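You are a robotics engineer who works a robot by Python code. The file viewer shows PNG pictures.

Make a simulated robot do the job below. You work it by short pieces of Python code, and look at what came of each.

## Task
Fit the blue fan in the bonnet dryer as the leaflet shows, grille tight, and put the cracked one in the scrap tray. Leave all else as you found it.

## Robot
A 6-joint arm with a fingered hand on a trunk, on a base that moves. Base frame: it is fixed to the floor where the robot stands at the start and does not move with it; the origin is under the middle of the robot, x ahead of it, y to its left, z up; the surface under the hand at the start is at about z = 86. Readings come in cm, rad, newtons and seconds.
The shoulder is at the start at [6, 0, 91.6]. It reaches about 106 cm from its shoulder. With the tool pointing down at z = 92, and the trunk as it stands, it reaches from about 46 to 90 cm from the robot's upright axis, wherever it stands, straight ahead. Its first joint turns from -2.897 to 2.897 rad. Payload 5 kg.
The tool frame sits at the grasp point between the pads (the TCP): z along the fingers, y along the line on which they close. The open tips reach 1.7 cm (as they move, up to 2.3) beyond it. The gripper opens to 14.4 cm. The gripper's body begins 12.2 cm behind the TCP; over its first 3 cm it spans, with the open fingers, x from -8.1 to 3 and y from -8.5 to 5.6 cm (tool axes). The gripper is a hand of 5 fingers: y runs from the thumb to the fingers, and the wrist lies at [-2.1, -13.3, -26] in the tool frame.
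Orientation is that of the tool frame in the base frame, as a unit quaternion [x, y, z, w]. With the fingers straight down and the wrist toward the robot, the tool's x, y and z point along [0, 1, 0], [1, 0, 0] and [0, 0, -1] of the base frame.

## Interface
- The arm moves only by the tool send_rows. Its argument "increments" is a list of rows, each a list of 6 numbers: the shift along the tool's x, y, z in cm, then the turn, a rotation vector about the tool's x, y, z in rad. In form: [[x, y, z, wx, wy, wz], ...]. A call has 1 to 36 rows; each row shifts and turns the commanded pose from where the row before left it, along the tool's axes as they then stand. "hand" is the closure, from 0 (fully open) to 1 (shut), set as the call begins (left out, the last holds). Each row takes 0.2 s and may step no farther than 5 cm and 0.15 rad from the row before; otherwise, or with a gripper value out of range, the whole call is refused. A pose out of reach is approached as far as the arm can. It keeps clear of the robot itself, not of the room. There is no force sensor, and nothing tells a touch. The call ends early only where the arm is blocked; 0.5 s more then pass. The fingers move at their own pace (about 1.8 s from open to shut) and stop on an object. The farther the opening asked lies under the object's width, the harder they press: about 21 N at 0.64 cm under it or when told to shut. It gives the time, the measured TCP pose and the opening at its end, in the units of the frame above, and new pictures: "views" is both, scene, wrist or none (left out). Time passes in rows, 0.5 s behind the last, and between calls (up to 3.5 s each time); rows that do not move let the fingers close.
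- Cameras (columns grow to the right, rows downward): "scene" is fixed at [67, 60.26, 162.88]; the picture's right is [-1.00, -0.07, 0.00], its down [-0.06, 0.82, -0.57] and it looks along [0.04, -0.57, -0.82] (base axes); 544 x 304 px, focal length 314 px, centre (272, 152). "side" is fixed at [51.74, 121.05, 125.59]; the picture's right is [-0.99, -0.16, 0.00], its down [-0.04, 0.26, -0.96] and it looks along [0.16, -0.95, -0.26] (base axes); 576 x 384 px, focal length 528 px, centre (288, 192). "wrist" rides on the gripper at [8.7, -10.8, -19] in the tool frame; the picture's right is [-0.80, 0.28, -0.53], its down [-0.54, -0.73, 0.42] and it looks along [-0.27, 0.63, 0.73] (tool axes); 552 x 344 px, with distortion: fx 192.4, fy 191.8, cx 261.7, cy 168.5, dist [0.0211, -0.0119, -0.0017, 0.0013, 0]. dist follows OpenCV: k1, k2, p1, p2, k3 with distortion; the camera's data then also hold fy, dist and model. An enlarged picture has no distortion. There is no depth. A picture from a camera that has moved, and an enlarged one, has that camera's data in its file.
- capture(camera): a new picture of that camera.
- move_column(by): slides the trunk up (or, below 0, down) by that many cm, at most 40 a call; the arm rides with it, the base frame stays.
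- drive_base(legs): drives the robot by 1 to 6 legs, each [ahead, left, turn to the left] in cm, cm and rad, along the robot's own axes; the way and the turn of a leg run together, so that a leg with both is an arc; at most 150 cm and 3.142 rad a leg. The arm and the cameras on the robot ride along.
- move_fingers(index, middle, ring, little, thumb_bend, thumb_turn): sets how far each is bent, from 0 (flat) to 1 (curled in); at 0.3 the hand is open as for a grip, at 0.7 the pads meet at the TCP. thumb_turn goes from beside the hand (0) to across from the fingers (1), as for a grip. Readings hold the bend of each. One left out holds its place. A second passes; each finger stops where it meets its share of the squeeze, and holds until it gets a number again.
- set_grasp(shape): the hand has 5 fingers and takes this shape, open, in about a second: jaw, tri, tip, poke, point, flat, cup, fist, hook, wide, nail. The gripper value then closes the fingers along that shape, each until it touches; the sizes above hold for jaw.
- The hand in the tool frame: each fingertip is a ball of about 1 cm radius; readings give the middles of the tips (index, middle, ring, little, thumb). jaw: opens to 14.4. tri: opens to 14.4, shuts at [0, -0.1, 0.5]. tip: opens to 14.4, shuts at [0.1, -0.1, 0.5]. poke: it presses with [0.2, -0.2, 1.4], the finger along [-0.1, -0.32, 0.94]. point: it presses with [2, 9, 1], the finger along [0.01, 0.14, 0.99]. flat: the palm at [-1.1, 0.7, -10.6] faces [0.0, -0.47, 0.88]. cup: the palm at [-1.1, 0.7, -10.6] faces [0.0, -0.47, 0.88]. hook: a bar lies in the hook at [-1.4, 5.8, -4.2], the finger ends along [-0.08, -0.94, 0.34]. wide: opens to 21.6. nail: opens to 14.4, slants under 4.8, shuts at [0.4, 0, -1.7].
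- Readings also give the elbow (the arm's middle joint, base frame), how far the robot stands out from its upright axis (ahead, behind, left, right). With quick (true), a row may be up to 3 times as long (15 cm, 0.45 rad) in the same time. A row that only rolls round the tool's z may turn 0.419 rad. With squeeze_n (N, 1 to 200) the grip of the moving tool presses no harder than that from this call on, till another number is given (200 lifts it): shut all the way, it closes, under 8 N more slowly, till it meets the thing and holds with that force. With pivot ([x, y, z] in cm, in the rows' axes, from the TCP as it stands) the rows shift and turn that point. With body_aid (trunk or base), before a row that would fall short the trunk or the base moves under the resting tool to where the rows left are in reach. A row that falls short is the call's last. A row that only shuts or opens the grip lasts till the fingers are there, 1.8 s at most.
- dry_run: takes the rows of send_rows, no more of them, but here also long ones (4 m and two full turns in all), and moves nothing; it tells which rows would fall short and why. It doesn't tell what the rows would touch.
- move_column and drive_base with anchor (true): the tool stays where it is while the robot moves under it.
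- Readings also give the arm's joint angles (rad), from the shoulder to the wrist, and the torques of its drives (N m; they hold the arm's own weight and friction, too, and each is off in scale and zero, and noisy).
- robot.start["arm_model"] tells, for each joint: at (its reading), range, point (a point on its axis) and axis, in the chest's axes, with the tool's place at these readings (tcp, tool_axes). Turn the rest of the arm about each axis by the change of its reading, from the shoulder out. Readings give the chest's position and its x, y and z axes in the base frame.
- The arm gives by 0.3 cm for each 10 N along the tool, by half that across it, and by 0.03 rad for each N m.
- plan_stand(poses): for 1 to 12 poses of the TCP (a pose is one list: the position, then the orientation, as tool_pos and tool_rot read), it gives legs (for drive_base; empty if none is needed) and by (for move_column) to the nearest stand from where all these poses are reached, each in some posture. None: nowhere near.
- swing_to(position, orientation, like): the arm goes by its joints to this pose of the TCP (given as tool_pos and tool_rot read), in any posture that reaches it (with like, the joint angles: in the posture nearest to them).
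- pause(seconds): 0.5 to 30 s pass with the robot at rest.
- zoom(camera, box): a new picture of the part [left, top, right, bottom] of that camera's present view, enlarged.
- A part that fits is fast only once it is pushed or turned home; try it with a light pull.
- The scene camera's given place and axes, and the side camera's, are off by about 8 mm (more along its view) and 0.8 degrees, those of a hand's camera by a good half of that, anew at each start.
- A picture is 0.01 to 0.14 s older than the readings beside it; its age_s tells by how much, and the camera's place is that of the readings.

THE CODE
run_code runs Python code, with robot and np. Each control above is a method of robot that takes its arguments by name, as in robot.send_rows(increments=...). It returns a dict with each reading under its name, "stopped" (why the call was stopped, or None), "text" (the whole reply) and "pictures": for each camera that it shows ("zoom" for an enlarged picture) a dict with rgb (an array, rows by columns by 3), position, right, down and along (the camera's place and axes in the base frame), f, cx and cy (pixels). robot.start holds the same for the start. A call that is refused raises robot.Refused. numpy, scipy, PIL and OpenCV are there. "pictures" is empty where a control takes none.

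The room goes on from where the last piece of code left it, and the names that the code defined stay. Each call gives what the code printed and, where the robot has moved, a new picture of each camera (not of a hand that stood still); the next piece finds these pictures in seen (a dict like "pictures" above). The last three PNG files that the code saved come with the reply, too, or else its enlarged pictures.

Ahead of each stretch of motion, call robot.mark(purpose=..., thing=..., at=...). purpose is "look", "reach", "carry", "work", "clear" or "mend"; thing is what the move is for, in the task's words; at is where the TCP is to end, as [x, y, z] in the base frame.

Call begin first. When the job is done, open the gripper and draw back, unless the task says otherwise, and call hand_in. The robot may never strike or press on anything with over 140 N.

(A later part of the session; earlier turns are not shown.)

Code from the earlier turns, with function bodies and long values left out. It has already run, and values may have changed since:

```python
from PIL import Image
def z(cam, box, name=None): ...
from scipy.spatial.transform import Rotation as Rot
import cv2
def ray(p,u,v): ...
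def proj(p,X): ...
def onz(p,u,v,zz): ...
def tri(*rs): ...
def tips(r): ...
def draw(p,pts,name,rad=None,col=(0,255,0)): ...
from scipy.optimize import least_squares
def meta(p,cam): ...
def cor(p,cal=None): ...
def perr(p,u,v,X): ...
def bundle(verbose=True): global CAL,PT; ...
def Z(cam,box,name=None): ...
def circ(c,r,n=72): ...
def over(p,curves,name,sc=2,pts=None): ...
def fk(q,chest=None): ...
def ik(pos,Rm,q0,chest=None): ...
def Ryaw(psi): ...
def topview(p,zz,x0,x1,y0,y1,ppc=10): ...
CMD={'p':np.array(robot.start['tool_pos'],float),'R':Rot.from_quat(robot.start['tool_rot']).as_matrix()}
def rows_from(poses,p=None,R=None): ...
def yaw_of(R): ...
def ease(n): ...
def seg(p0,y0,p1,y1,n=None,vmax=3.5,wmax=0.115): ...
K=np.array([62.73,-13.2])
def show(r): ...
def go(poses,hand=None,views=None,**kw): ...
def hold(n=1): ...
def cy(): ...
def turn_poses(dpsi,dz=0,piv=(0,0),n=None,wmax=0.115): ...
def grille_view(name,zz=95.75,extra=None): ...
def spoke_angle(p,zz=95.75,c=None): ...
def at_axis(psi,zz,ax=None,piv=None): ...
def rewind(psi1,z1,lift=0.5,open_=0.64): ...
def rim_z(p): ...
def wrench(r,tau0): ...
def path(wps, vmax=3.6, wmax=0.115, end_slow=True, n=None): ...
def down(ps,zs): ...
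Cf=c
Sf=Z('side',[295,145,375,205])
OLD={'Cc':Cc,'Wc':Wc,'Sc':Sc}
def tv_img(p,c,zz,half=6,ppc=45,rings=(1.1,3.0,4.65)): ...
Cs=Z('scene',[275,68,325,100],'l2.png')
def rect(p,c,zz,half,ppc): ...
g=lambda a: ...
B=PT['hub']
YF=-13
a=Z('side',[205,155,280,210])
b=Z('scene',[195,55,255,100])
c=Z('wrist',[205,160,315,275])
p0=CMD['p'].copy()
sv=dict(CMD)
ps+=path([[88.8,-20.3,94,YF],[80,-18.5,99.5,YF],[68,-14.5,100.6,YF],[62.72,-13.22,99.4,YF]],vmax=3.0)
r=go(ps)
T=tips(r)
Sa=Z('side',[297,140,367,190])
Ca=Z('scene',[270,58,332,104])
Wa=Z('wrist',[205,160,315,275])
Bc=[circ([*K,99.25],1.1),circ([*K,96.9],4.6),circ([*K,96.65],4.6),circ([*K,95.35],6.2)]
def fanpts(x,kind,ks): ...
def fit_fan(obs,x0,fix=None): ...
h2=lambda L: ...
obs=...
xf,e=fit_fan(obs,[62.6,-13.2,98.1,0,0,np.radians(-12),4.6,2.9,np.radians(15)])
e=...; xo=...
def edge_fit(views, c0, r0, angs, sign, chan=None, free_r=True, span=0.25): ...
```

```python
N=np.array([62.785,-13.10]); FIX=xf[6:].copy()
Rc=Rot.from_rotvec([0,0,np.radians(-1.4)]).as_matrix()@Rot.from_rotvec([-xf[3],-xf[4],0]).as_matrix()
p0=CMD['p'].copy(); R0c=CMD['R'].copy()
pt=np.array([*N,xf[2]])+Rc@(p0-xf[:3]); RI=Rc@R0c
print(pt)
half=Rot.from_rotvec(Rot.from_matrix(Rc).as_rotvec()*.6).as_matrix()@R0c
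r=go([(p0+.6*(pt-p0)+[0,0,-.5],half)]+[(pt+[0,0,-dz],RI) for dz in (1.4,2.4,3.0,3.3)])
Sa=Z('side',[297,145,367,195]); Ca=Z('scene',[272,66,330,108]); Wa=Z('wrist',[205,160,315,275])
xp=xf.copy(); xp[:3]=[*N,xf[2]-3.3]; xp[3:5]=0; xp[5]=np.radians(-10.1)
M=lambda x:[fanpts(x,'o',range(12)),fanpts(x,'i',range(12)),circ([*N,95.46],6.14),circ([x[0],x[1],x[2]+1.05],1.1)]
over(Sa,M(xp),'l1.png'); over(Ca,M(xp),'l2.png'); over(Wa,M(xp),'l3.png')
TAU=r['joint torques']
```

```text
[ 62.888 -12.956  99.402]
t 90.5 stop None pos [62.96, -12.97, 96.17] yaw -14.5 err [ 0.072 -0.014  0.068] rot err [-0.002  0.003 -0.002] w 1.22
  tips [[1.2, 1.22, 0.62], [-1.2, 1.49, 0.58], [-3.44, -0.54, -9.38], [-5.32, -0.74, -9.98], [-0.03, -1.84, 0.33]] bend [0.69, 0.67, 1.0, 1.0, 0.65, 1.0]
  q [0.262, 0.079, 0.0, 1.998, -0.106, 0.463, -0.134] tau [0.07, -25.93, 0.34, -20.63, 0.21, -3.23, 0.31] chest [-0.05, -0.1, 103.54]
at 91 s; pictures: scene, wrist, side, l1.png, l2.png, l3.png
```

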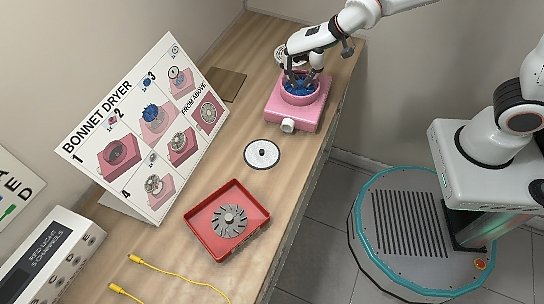

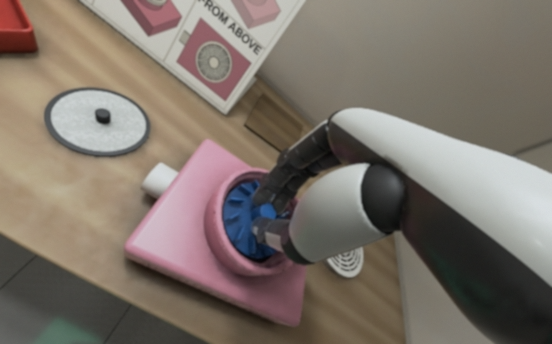

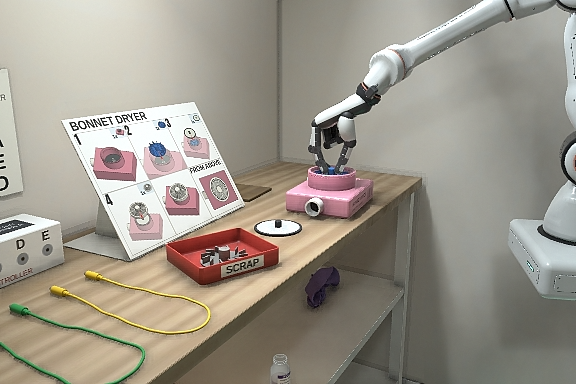

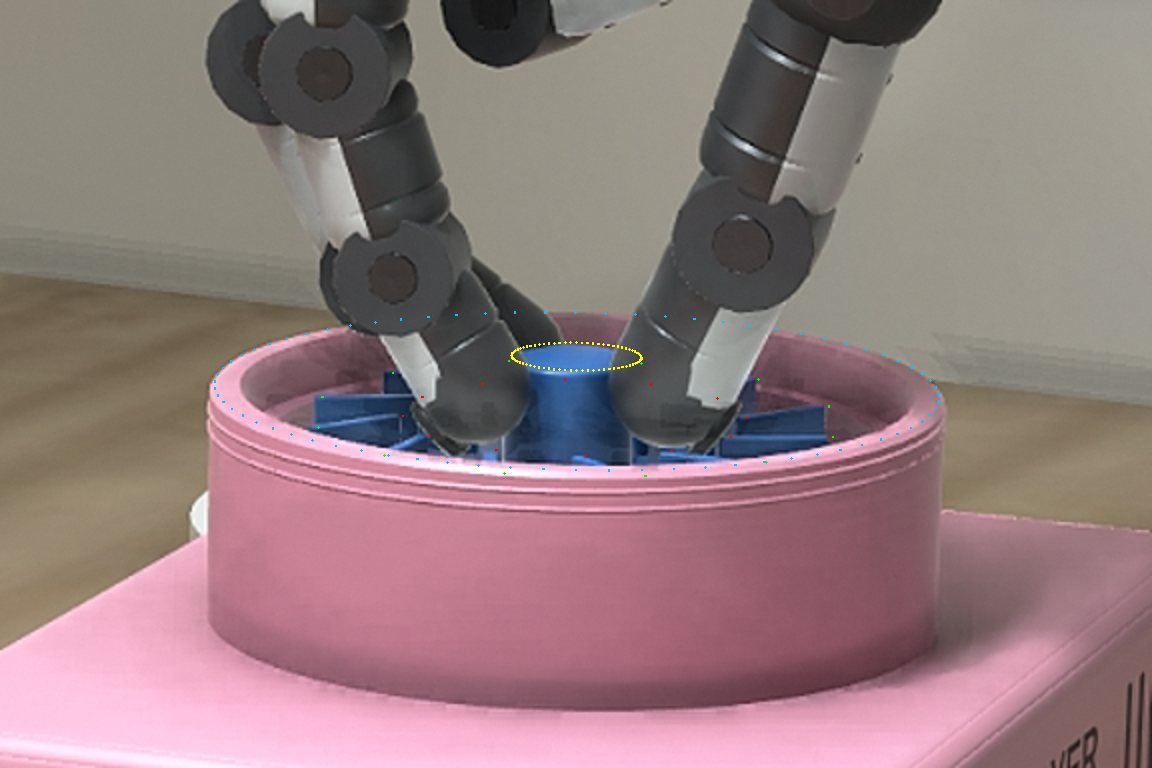

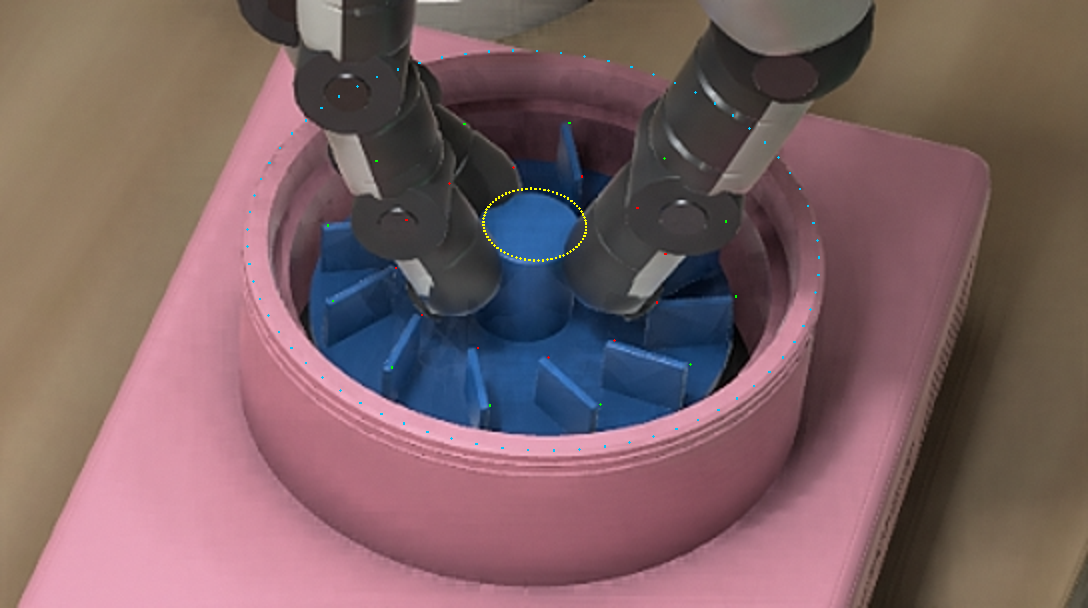

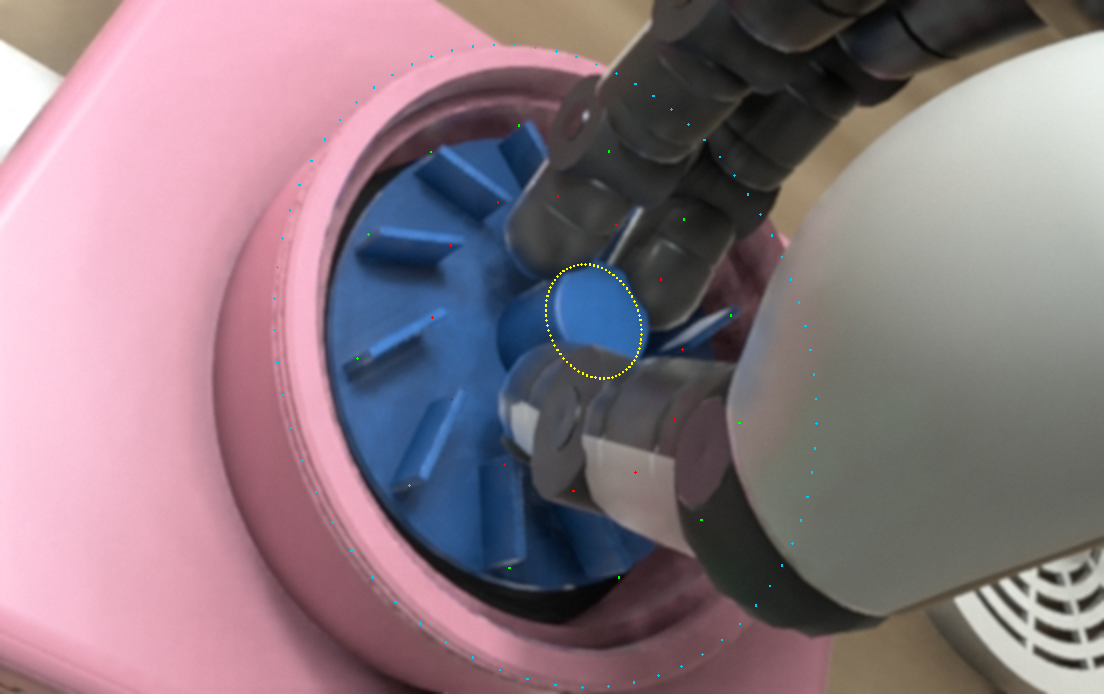

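```python
robot.mark(purpose='work',thing='blue fan',at=[62.81,-12.96,94.3])
pi=CMD['p']+[-0.08,0,0]
r=go([(np.array([pi[0],pi[1],zz]),RI) for zz in (96.0,95.8,95.55,95.3)])
print('force by hand',wrench(r,TAU))
def fanview(zc):
    global Sa,Ca,Wa
    Sa=Z('side',[297,145,367,195]); Ca=Z('scene',[272,66,330,108]); Wa=Z('wrist',[205,160,315,275])
    xp[2]=zc
    over(Sa,M(xp),'l1.png'); over(Ca,M(xp),'l2.png'); over(Wa,M(xp),'l3.png')
fanview(xf[2]-(99.4-95.3))
```

```text
t 91.6 stop None pos [62.88, -12.88, 95.5] yaw -14.5 err [0.072 0.076 0.2  ] rot err [-0.002  0.003 -0.002] w 1.22
  tips [[1.2, 1.22, 0.62], [-1.2, 1.49, 0.58], [-3.44, -0.54, -9.38], [-5.32, -0.74, -9.98], [-0.03, -1.84, 0.33]] bend [0.69, 0.67, 1.0, 1.0, 0.65, 1.0]
  q [0.262, 0.086, 0.0, 2.011, -0.101, 0.44, -0.129] tau [-0.1, -25.53, 0.32, -20.44, 0.25, -3.3, 0.31] chest [-0.05, -0.1, 103.54]
force by hand [ 0.628  0.147 -0.792]
at 92 s; pictures: scene, wrist, side, l1.png, l2.png, l3.png
```

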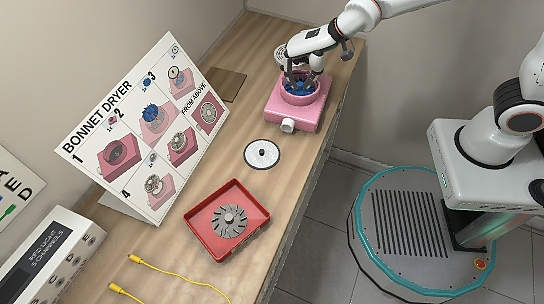

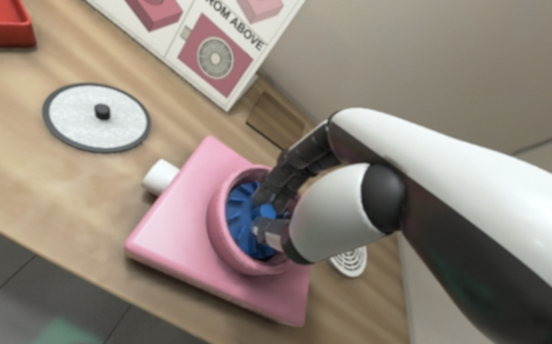

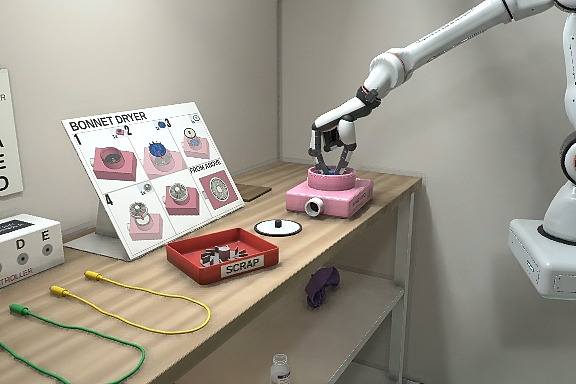

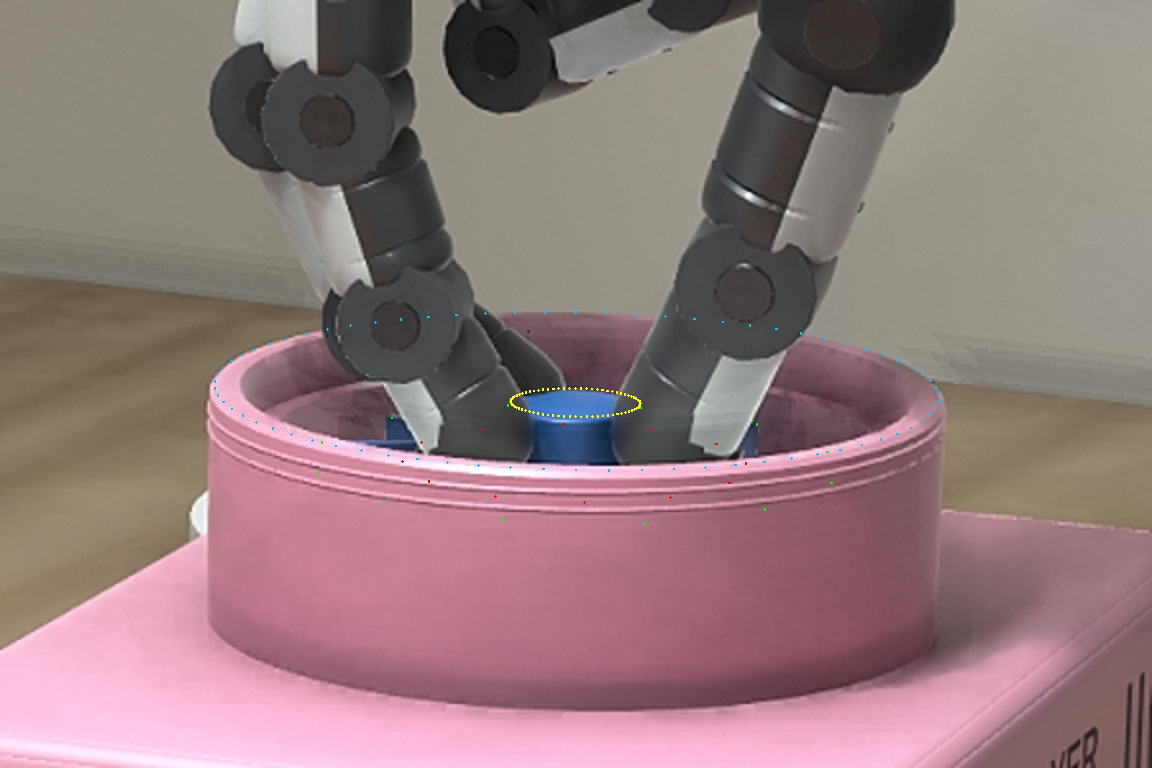

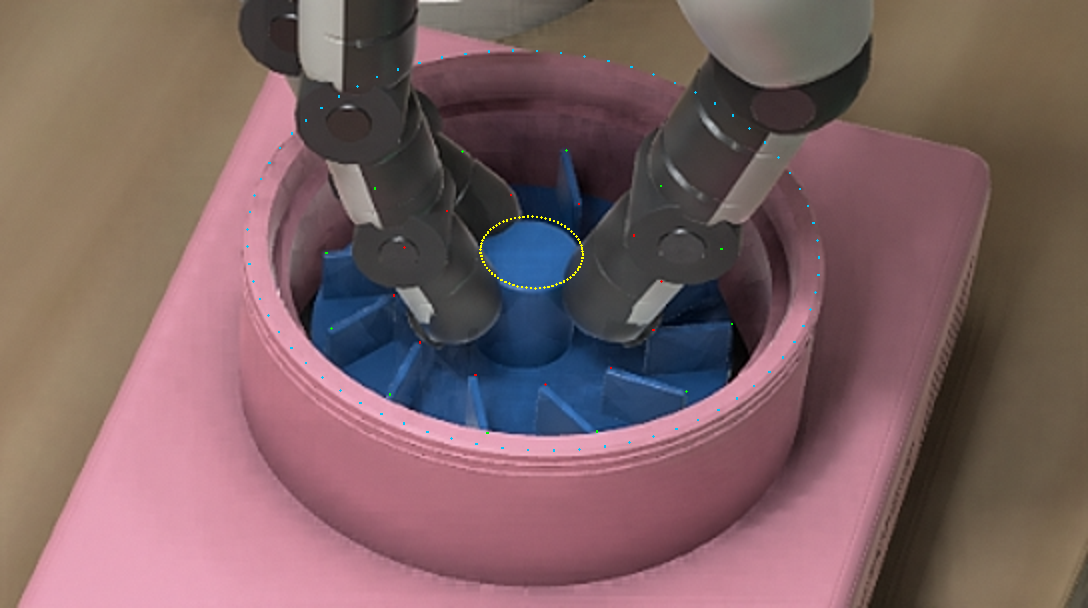

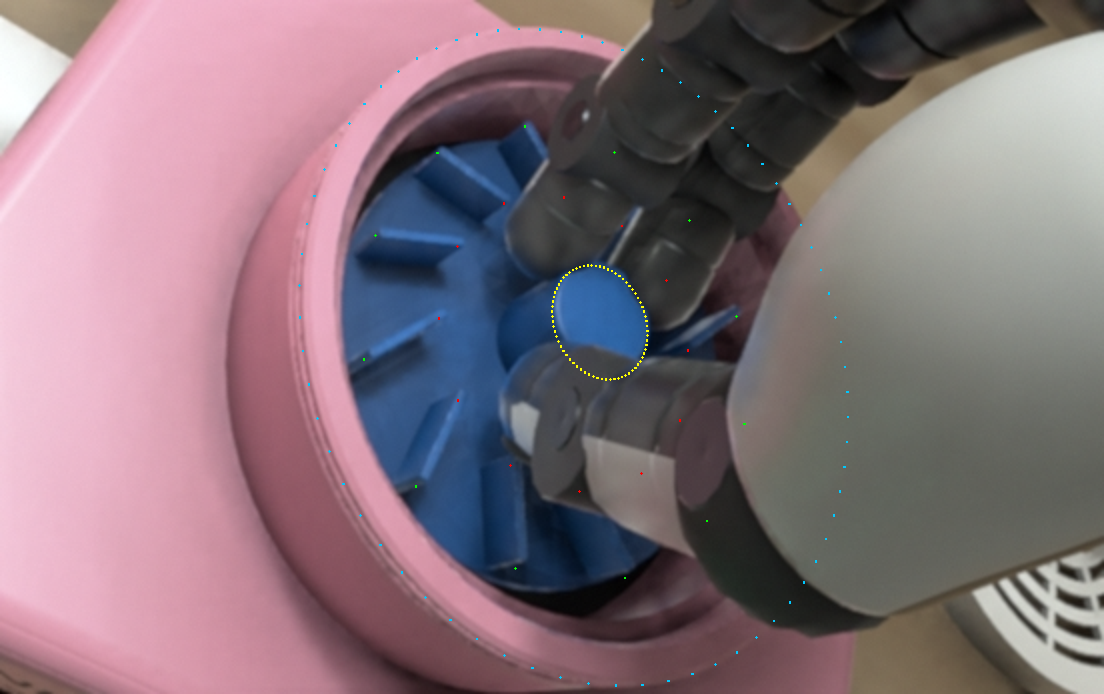

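```python
r=go([(np.array([pi[0],pi[1],zz]),RI) for zz in (95.0,94.7,94.45,94.25,94.1)])
print('force by hand',wrench(r,TAU))
fanview(93.28)
```

```text
t 93.0 stop None pos [62.82, -12.96, 94.52] yaw -14.5 err [ 0.012 -0.004  0.42 ] rot err [-0.002 -0.    -0.002] w 1.17
  tips [[1.23, 1.16, 0.53], [-1.34, 1.52, 0.49], [-3.44, -0.54, -9.38], [-5.32, -0.74, -9.98], [-0.11, -1.92, 0.46]] bend [0.69, 0.68, 1.0, 1.0, 0.65, 1.0]
  q [0.262, 0.096, 0.0, 2.025, -0.091, 0.408, -0.122] tau [0.36, -20.63, 0.1, -16.24, -0.08, -2.09, 0.2] chest [-0.09, -0.09, 103.55]
force by hand [ 0.096 -0.516 -9.041]
at 93 s; pictures: scene, wrist, side, l1.png, l2.png, l3.png
```

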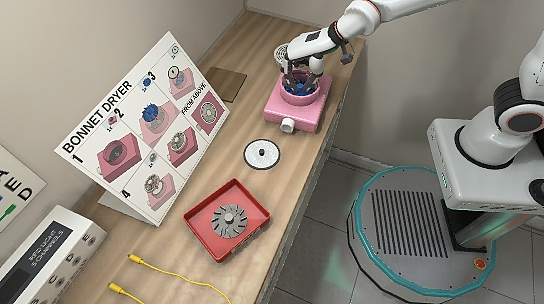

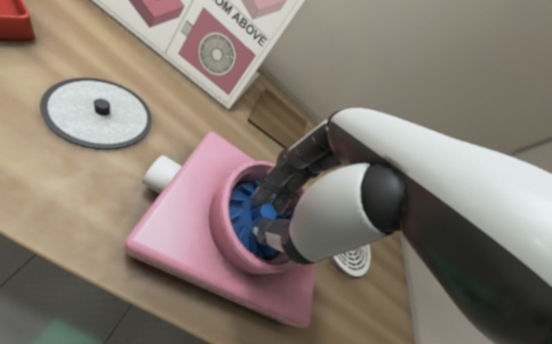

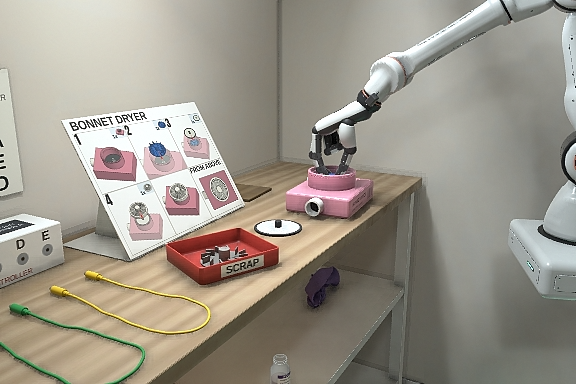

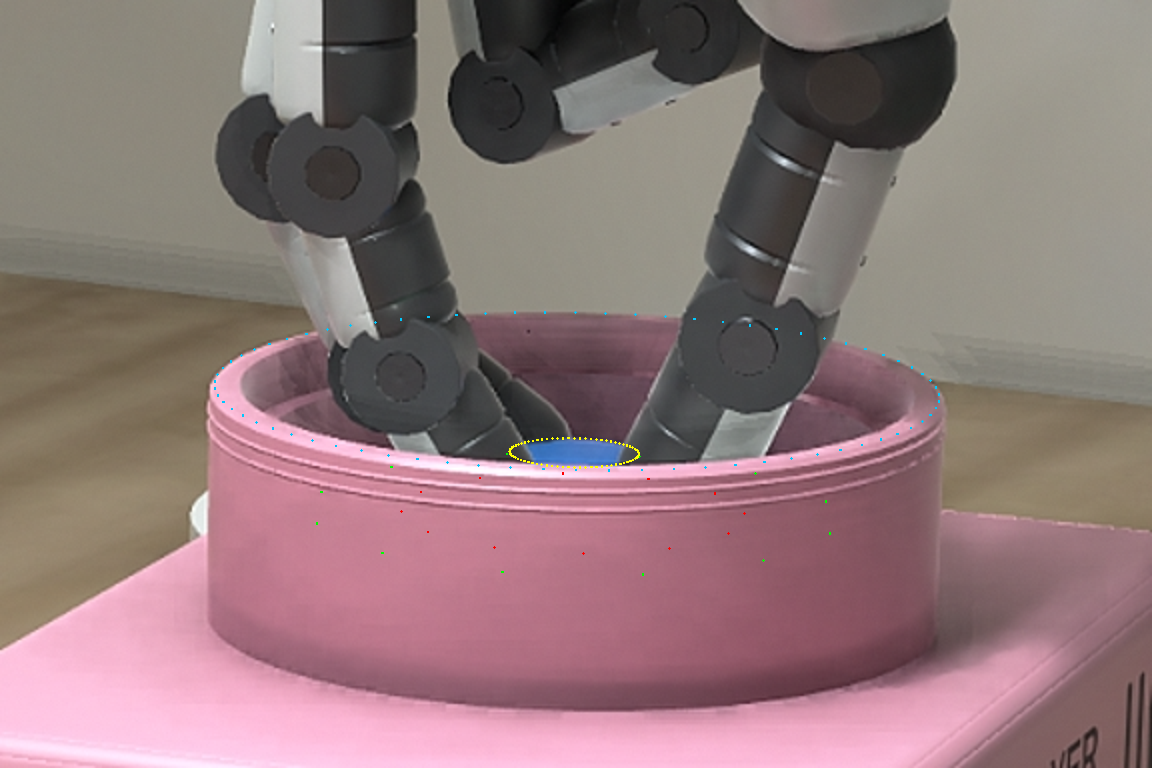

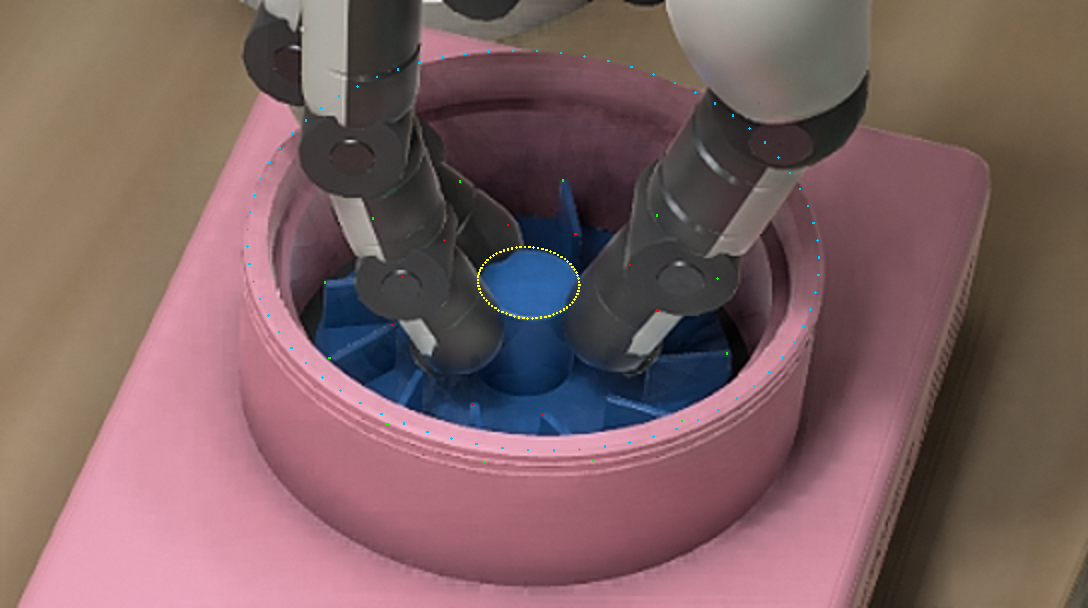

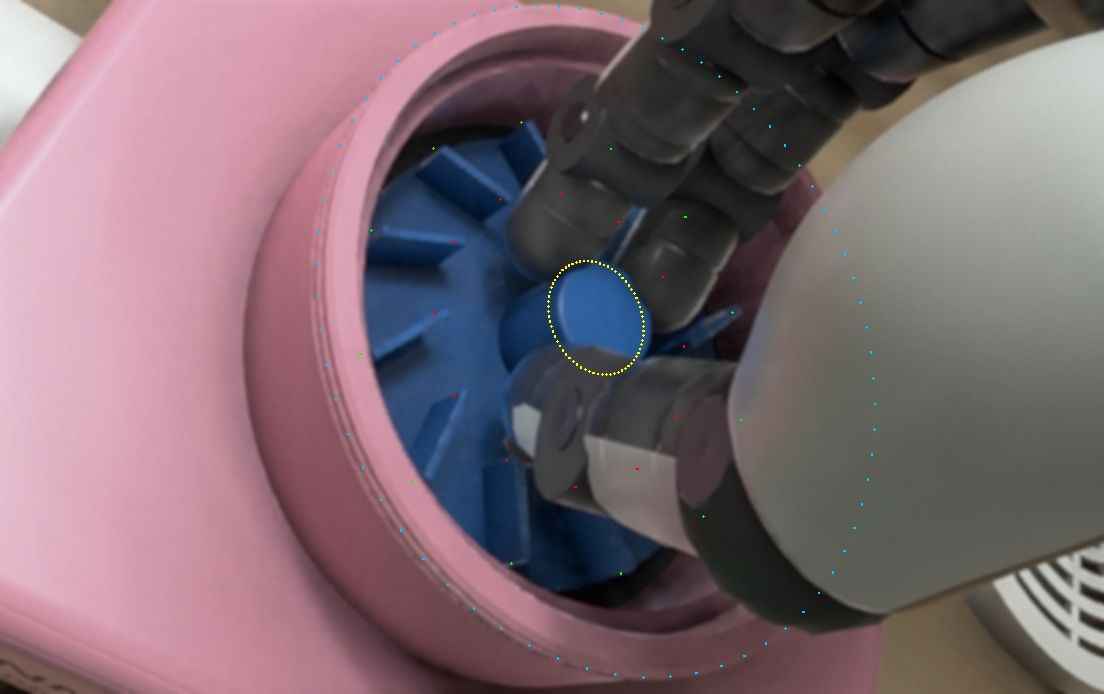

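```python
def hubcmp(name):
    n=Z('side',[300,150,365,195])
    a=OLD['Sc']['rgb'][170:250,220:350]; b=n['rgb'][170:250,220:350]
    Image.fromarray(np.hstack([a,b])).resize((1040,320),Image.BICUBIC).save(name)
    out=[]
    for p in (OLD['Sc'],n):
        col=p['rgb'][185:222,276:296].astype(float).mean(1); f=col[:,0]-col[:,1]
        top=f[:8].mean(); mid=f[20:26].mean(); th=(top+mid)/2
        i=np.argmax(f<th); out.append(185+i-1+(f[i-1]-th)/(f[i-1]-f[i]))
    s=n['f']/138.
    print('hub far edge row old/new',np.round(out,2),'new minus old height cm',round((out[0]-out[1])/s,3))
hubcmp('l1.png')
```

```text
hub far edge row old/new [200.63 200.97] new minus old height cm -0.01
at 93 s; pictures: l1.png
```

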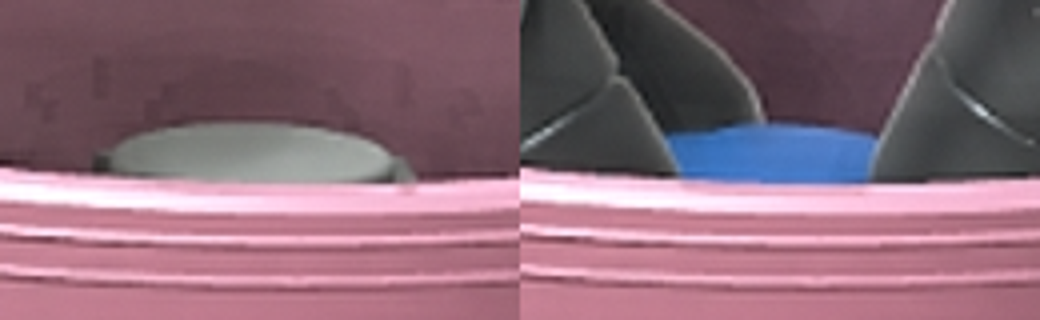

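```python
r=go([(np.array([pi[0],pi[1],zz]),RI) for zz in (94.35,94.53)])
print('force by hand',wrench(r,TAU))
hubcmp('l1.png')
```

```text
t 93.5 stop None pos [62.71, -12.93, 94.66] yaw -14.5 err [-0.098  0.026  0.13 ] rot err [-0.004  0.006 -0.003] w 1.12
  tips [[1.23, 1.16, 0.53], [-1.32, 1.54, 0.66], [-3.44, -0.54, -9.38], [-5.32, -0.74, -9.98], [-0.11, -1.92, 0.46]] bend [0.69, 0.67, 1.0, 1.0, 0.66, 1.0]
  q [0.264, 0.093, 0.0, 2.023, -0.089, 0.419, -0.131] tau [0.52, -26.27, 0.23, -20.69, 0.15, -3.0, 0.19] chest [-0.05, -0.1, 103.52]
force by hand [-1.166 -0.491  0.813]
hub far edge row old/new [200.63 200.35] new minus old height cm 0.008
at 94 s; pictures: scene, wrist, side, l1.png
```

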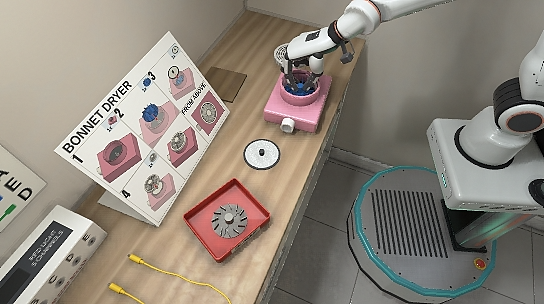

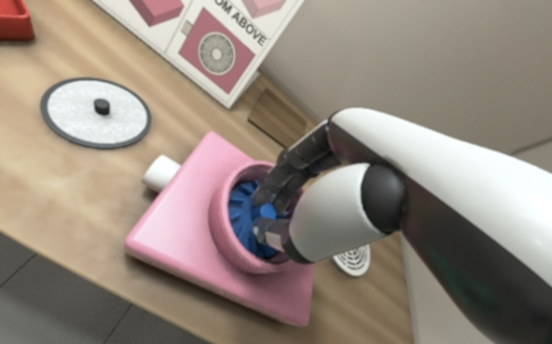

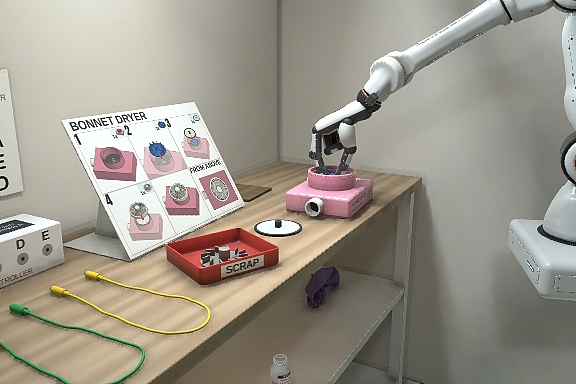

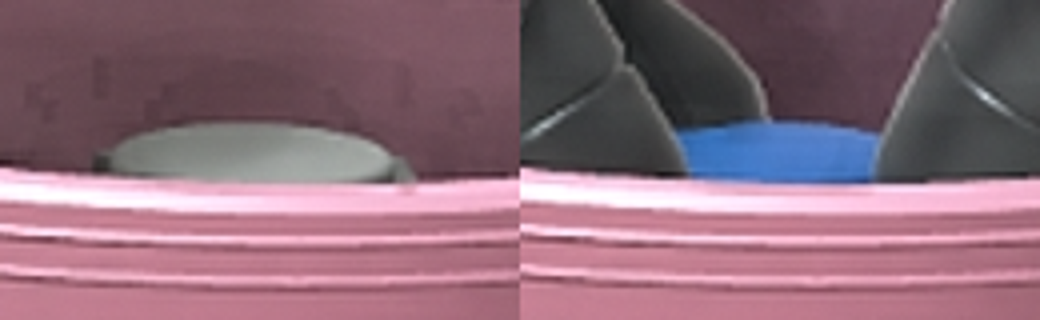

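```python
r=go([(np.array([pi[0],pi[1],zz]),RI) for zz in (94.66,)])
print('force by hand',wrench(r,TAU))
hubcmp('l1.png')
```

```text
t 94.2 stop None pos [62.88, -12.94, 94.89] yaw -14.5 err [0.072 0.016 0.23 ] rot err [-0.004  0.003 -0.003] w 1.19
  tips [[1.23, 1.16, 0.53], [-1.29, 1.61, 0.52], [-3.44, -0.54, -9.38], [-5.32, -0.74, -9.98], [-0.11, -1.92, 0.46]] bend [0.69, 0.67, 1.0, 1.0, 0.66, 1.0]
  q [0.262, 0.093, 0.0, 2.019, -0.096, 0.421, -0.122] tau [0.05, -26.34, 0.33, -20.25, 0.29, -3.07, 0.28] chest [-0.05, -0.11, 103.54]
force by hand [-1.726  0.445  0.91 ]
hub far edge row old/new [200.63 195.78] new minus old height cm 0.148
at 94 s; pictures: scene, wrist, side, l1.png
```

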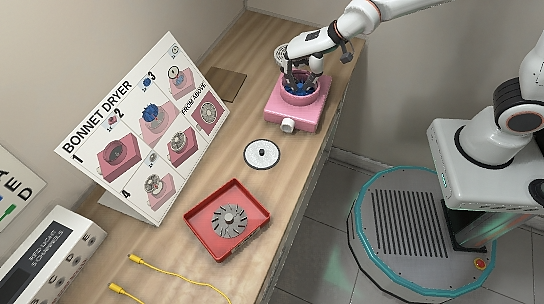

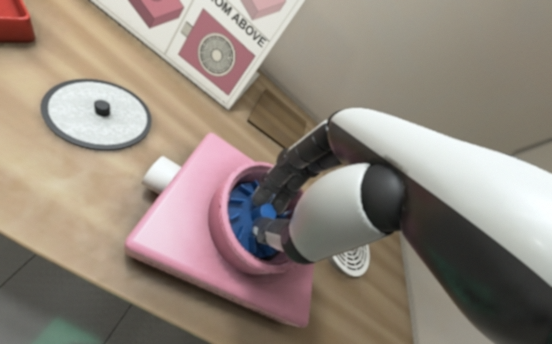

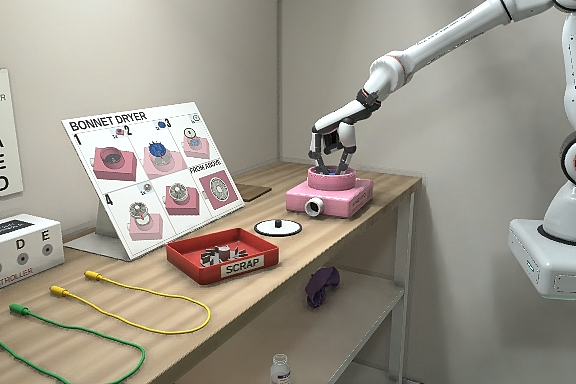

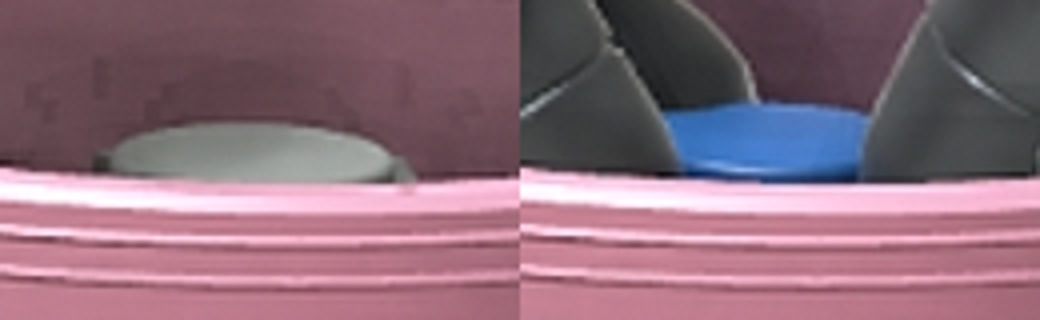

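```python
r=go([(np.array([pi[0],pi[1],zz]),RI) for zz in (95.3,95.9,96.0,95.7,95.3,94.9,94.55)])
print('force by hand',wrench(r,TAU)); hubcmp('l1.png')
if abs(wrench(r,TAU)[2])<5:
    r=go([(np.array([pi[0],pi[1],zz]),RI) for zz in (94.4,94.15,93.9,93.7,93.7)],hand=1.0,squeeze_n=200)
    print('force by hand',wrench(r,TAU)); hubcmp('l2.png')
    Ca=Z('scene',[272,66,330,108]); over(Ca,M(xp),'l3.png')
```

```text
t 95.9 stop None pos [62.71, -13.0, 94.66] yaw -14.5 err [-0.098 -0.044  0.11 ] rot err [-0.002  0.007 -0.003] w 1.18
  tips [[1.23, 1.16, 0.53], [-1.29, 1.61, 0.52], [-3.44, -0.54, -9.38], [-5.32, -0.74, -9.98], [-0.11, -1.92, 0.46]] bend [0.69, 0.67, 1.0, 1.0, 0.66, 1.0]
  q [0.264, 0.093, 0.0, 2.023, -0.089, 0.419, -0.131] tau [0.07, -26.12, 0.32, -20.04, 0.17, -3.19, 0.3] chest [-0.04, -0.1, 103.54]
force by hand [-1.54   0.308  0.445]
hub far edge row old/new [200.63 198.83] new minus old height cm 0.055
t 97.0 stop None pos [62.81, -13.03, 94.45] yaw -14.5 err [ 0.002 -0.074  0.75 ] rot err [-0.006 -0.001 -0.003] w 1.18
  tips [[1.29, 1.1, 0.52], [-1.29, 1.61, 0.52], [-3.44, -0.54, -9.38], [-5.32, -0.74, -9.98], [0.06, -1.8, 0.45]] bend [0.69, 0.68, 1.0, 1.0, 0.66, 1.0]
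  q [0.264, 0.098, 0.0, 2.026, -0.087, 0.401, -0.124] tau [0.28, -18.1, 0.27, -14.32, -0.06, -1.89, 0.19] chest [0.11, 0.04, 103.71]
force by hand [  1.142  -0.599 -13.58 ]
hub far edge row old/new [200.63 200.57] new minus old height cm 0.002
at 97 s; pictures: scene, wrist, side, l1.png, l2.png, l3.png
```

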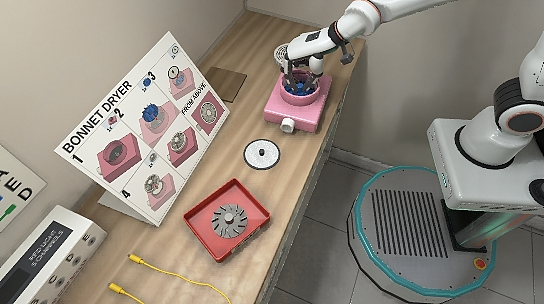

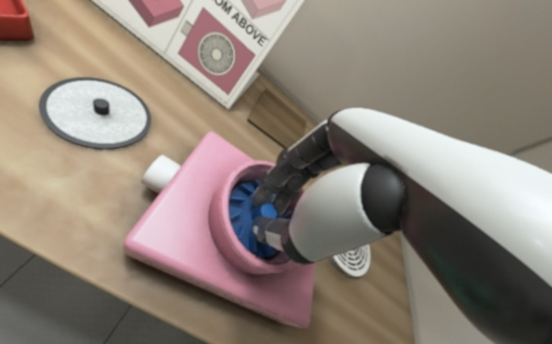

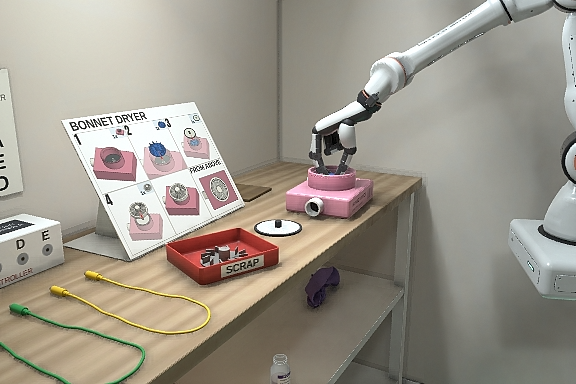

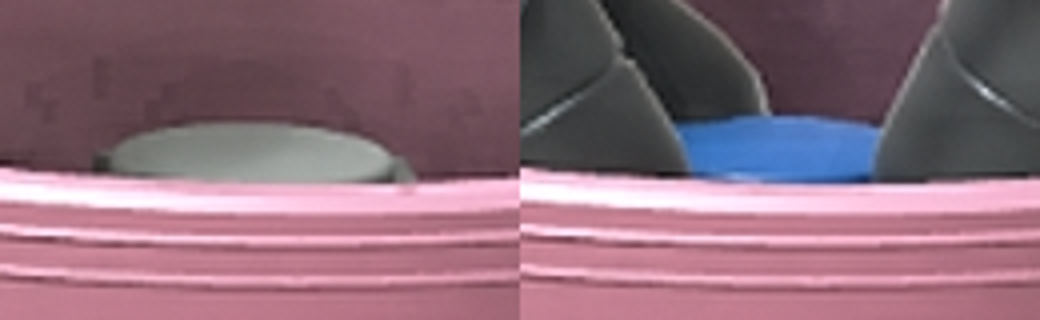

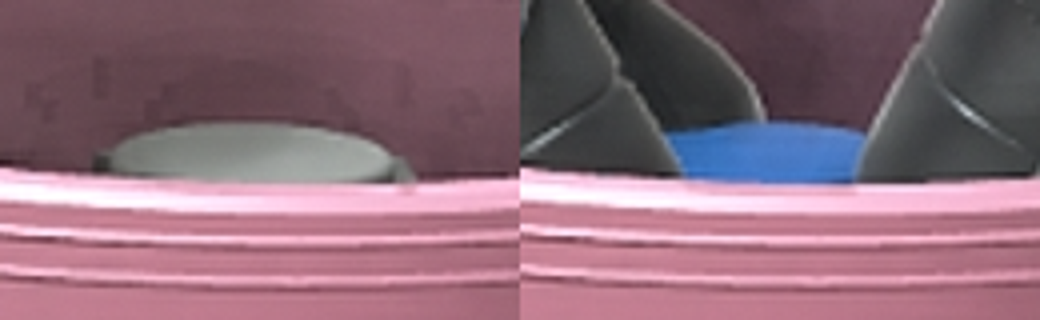

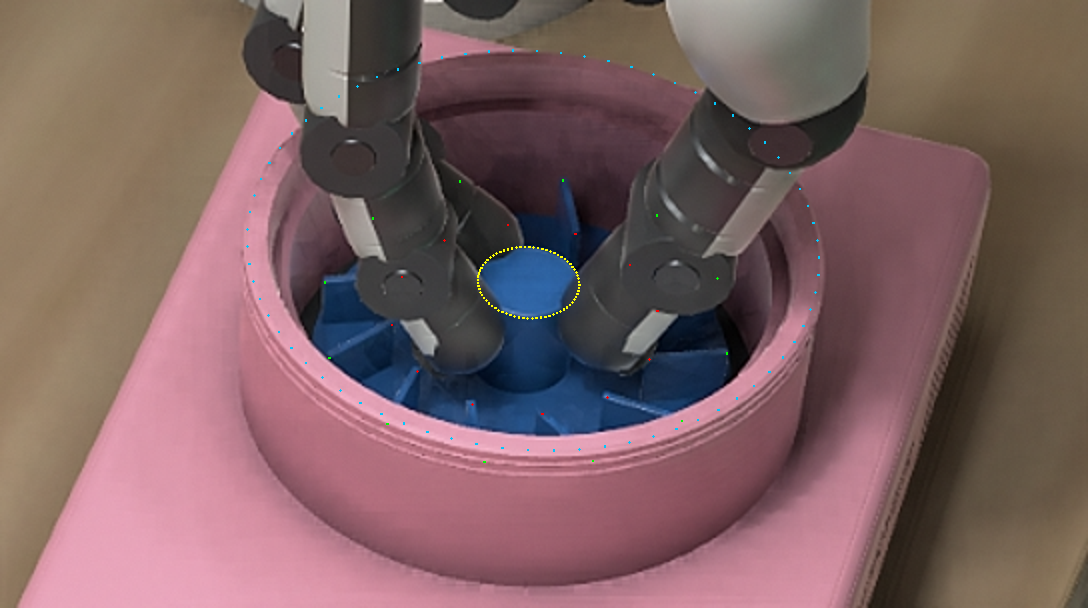

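```python
r=go([(np.array([pi[0],pi[1],zz]),RI) for zz in (93.5,93.35,93.35)])
print('force by hand',wrench(r,TAU)); hubcmp('l1.png')
r=go([(np.array([pi[0],pi[1],zz]),RI) for zz in (93.8,94.25,94.5,94.62)])
print('force by hand',wrench(r,TAU)); hubcmp('l2.png')
```

```text
t 97.9 stop None pos [62.77, -13.04, 94.48] yaw -14.5 err [-0.038 -0.084  1.13 ] rot err [-0.004 -0.004 -0.001] w 1.19
  tips [[1.32, 1.13, 0.57], [-1.29, 1.61, 0.52], [-3.44, -0.54, -9.38], [-5.32, -0.74, -9.98], [0.06, -1.8, 0.45]] bend [0.7, 0.68, 1.0, 1.0, 0.66, 1.0]
  q [0.264, 0.099, 0.0, 2.026, -0.087, 0.398, -0.122] tau [0.31, -14.34, 0.3, -11.65, -0.08, -1.52, 0.13] chest [0.08, 0.05, 103.7]
force by hand [  2.84   -1.009 -20.292]
hub far edge row old/new [200.63 200.55] new minus old height cm 0.003
t 99.1 stop None pos [62.78, -12.96, 94.79] yaw -14.4 err [-0.028 -0.004  0.17 ] rot err [-0.003  0.004  0.   ] w 1.14
  tips [[1.32, 1.13, 0.57], [-1.29, 1.61, 0.52], [-3.44, -0.54, -9.38], [-5.32, -0.74, -9.98], [0.06, -1.8, 0.45]] bend [0.7, 0.67, 1.0, 1.0, 0.66, 1.0]
  q [0.264, 0.091, 0.0, 2.021, -0.091, 0.421, -0.129] tau [-0.01, -26.0, 0.21, -20.18, 0.18, -3.06, 0.22] chest [0.03, 0.06, 103.6]
force by hand [-1.214  0.382  0.274]
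hub far edge row old/new [200.63 192.48] new minus old height cm 0.25
at 99 s; pictures: scene, wrist, side, l1.png, l2.png
```

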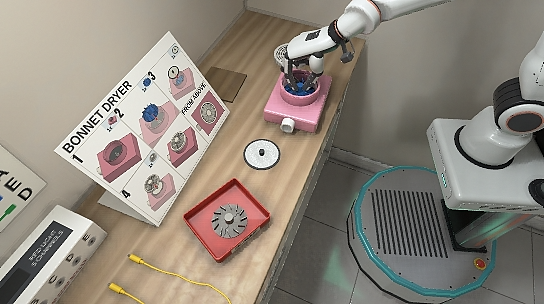

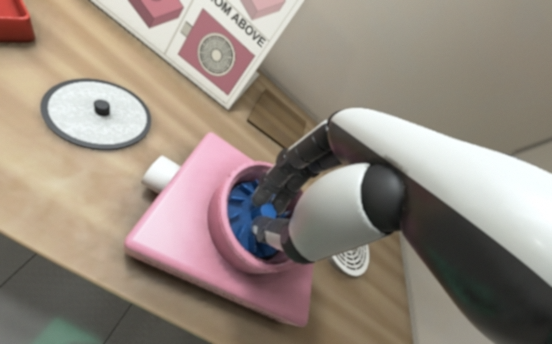

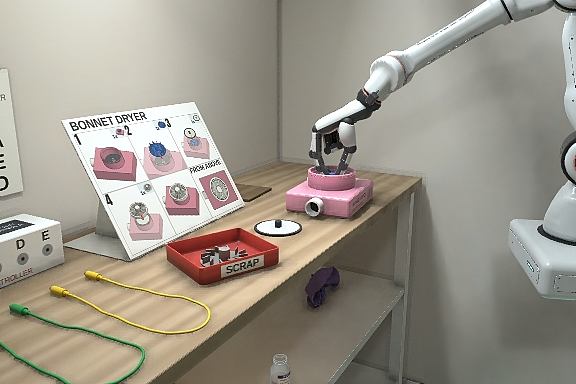

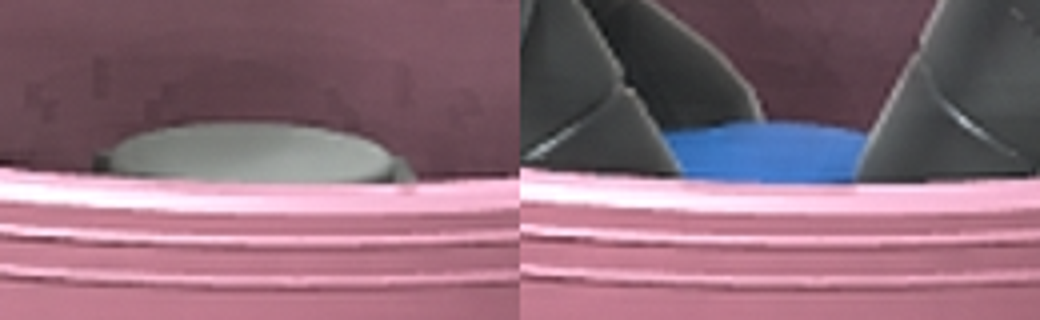

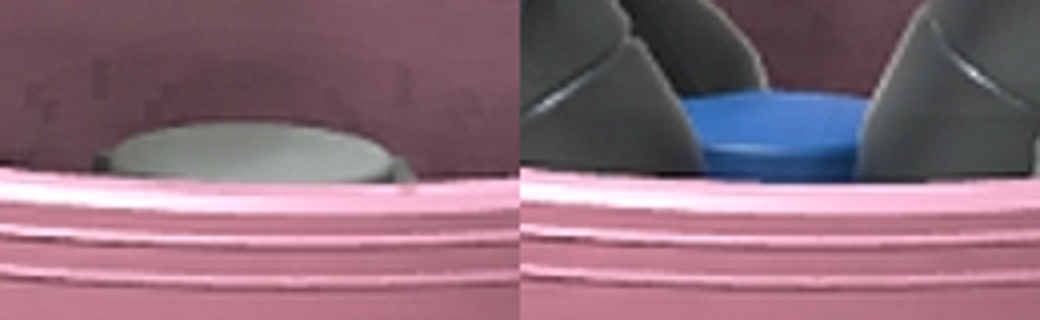

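```python
Sg=Z('side',[245,205,315,250]); Cg=Z('scene',[232,132,294,176])
print('post',onz(cor(Cg),272,135,87.85))
ff,e=edge_fit([Sg,Cg],[73.1,8.1,86.45],4.92,[np.r_[0:360:4],np.r_[0:360:4]],1); print('felt',ff,e)
ff,e=edge_fit([Sg,Cg],ff[:3],4.92,[np.r_[0:360:4],np.r_[0:360:4]],1,span=.15); print('felt',ff,e)
over(Cg,[circ(ff[:3],ff[3]),circ(ff[:3]+[0,0,1.43],.8)],'l1.png')
r=go([(np.array([pi[0],pi[1],zz]),RI) for zz in (94.4,94.25)])
robot.mark(purpose='clear',thing='blue fan',at=[62.8,-13,99])
r=go(hold(1)+[(np.array([pi[0],pi[1],94.4]),RI)],hand=0.865)
robot.mark(purpose='reach',thing='filter disc',at=[float(ff[0]),float(ff[1]),88.3])
ps=[(np.array([pi[0],pi[1],zz]),RI) for zz in (94.9,96.0,97.6)]
sv=dict(CMD); CMD['p']=ps[-1][0]; CMD['R']=Ryaw(cy())
ps+=path([[63.6,-11.5,99.6,-12],[69.5,0,99,-3],[ff[0]-.3,ff[1]-.6,94,4],[ff[0],ff[1],90.8,5]])
CMD.update(sv)
print(len(ps),robot.dry_run(increments=rows_from(ps+[(np.array([ff[0],ff[1],88.2]),ps[-1][1])]))['text'][:100])
r=go(ps)
hubcmp('l2.png')
c=Z('wrist',[195,160,315,275]); over(c,[circ(ff[:3],ff[3]),circ(ff[:3]+[0,0,1.43],.8)],'l3.png',pts=tips(r))
a=Z('side',[245,195,315,250]); over(a,[circ(ff[:3],ff[3]),circ(ff[:3]+[0,0,1.43],.8)],'l1.png',pts=tips(r))
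```

```text
post [72.769  8.393 87.85 ]
felt [73.156  8.199 86.415  4.929] 0.0078230044589949
felt [73.152  8.201 86.415  4.93 ] 0.008311234913743682
t 99.7 stop None pos [62.85, -12.91, 94.57] yaw -14.4 err [0.042 0.046 0.32 ] rot err [-0.003  0.004  0.   ] w 1.14
  tips [[1.32, 1.13, 0.57], [-1.29, 1.61, 0.52], [-3.44, -0.54, -9.38], [-5.32, -0.74, -9.98], [0.06, -1.8, 0.45]] bend [0.7, 0.68, 1.0, 1.0, 0.66, 1.0]
  q [0.264, 0.094, 0.0, 2.025, -0.089, 0.412, -0.127] tau [0.05, -24.9, 0.32, -19.93, 0.05, -2.84, 0.3] chest [0.02, 0.06, 103.6]
t 101.2 stop None pos [62.8, -12.88, 94.58] yaw -14.4 err [-0.008  0.076  0.18 ] rot err [-0.003  0.004  0.   ] w 2.07
  tips [[1.34, 1.5, 0.46], [-1.28, 1.95, 0.49], [-3.44, -0.54, -9.38], [-5.32, -0.74, -9.98], [0.03, -2.21, 0.39]] bend [0.68, 0.65, 1.0, 1.0, 0.63, 1.0]
  q [0.262, 0.094, 0.0, 2.021, -0.096, 0.417, -0.122] tau [-0.41, -24.85, 0.24, -18.42, 0.16, -2.56, 0.29] chest [0.03, 0.06, 103.6]
13 every row is in reach
fingertips at the last pose, as now bent (base frame): [[74.5, 9.6, 87.8], [75
t 104.3 stop None pos [73.02, 8.19, 90.82] yaw 4.9 err [-0.132 -0.011  0.02 ] rot err [-0.001  0.001 -0.001] w 1.81
  tips [[1.07, 1.95, 0.6], [-1.13, 1.98, 0.48], [-3.5, -1.04, -7.78], [-5.17, -1.21, -8.83], [-0.06, -2.08, 0.41]] bend [0.64, 0.65, 0.95, 0.96, 0.65, 1.0]
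  q [-0.093, 0.386, 0.0, 1.73, -0.126, 0.438, -0.094] tau [-0.06, -33.66, 0.1, -20.18, 0.12, -3.08, 0.29] chest [0.07, 0.11, 103.6]
hub far edge row old/new [200.63 200.8 ] new minus old height cm -0.005
at 104 s; pictures: scene, wrist, side, l2.png, l3.png, l1.png
```

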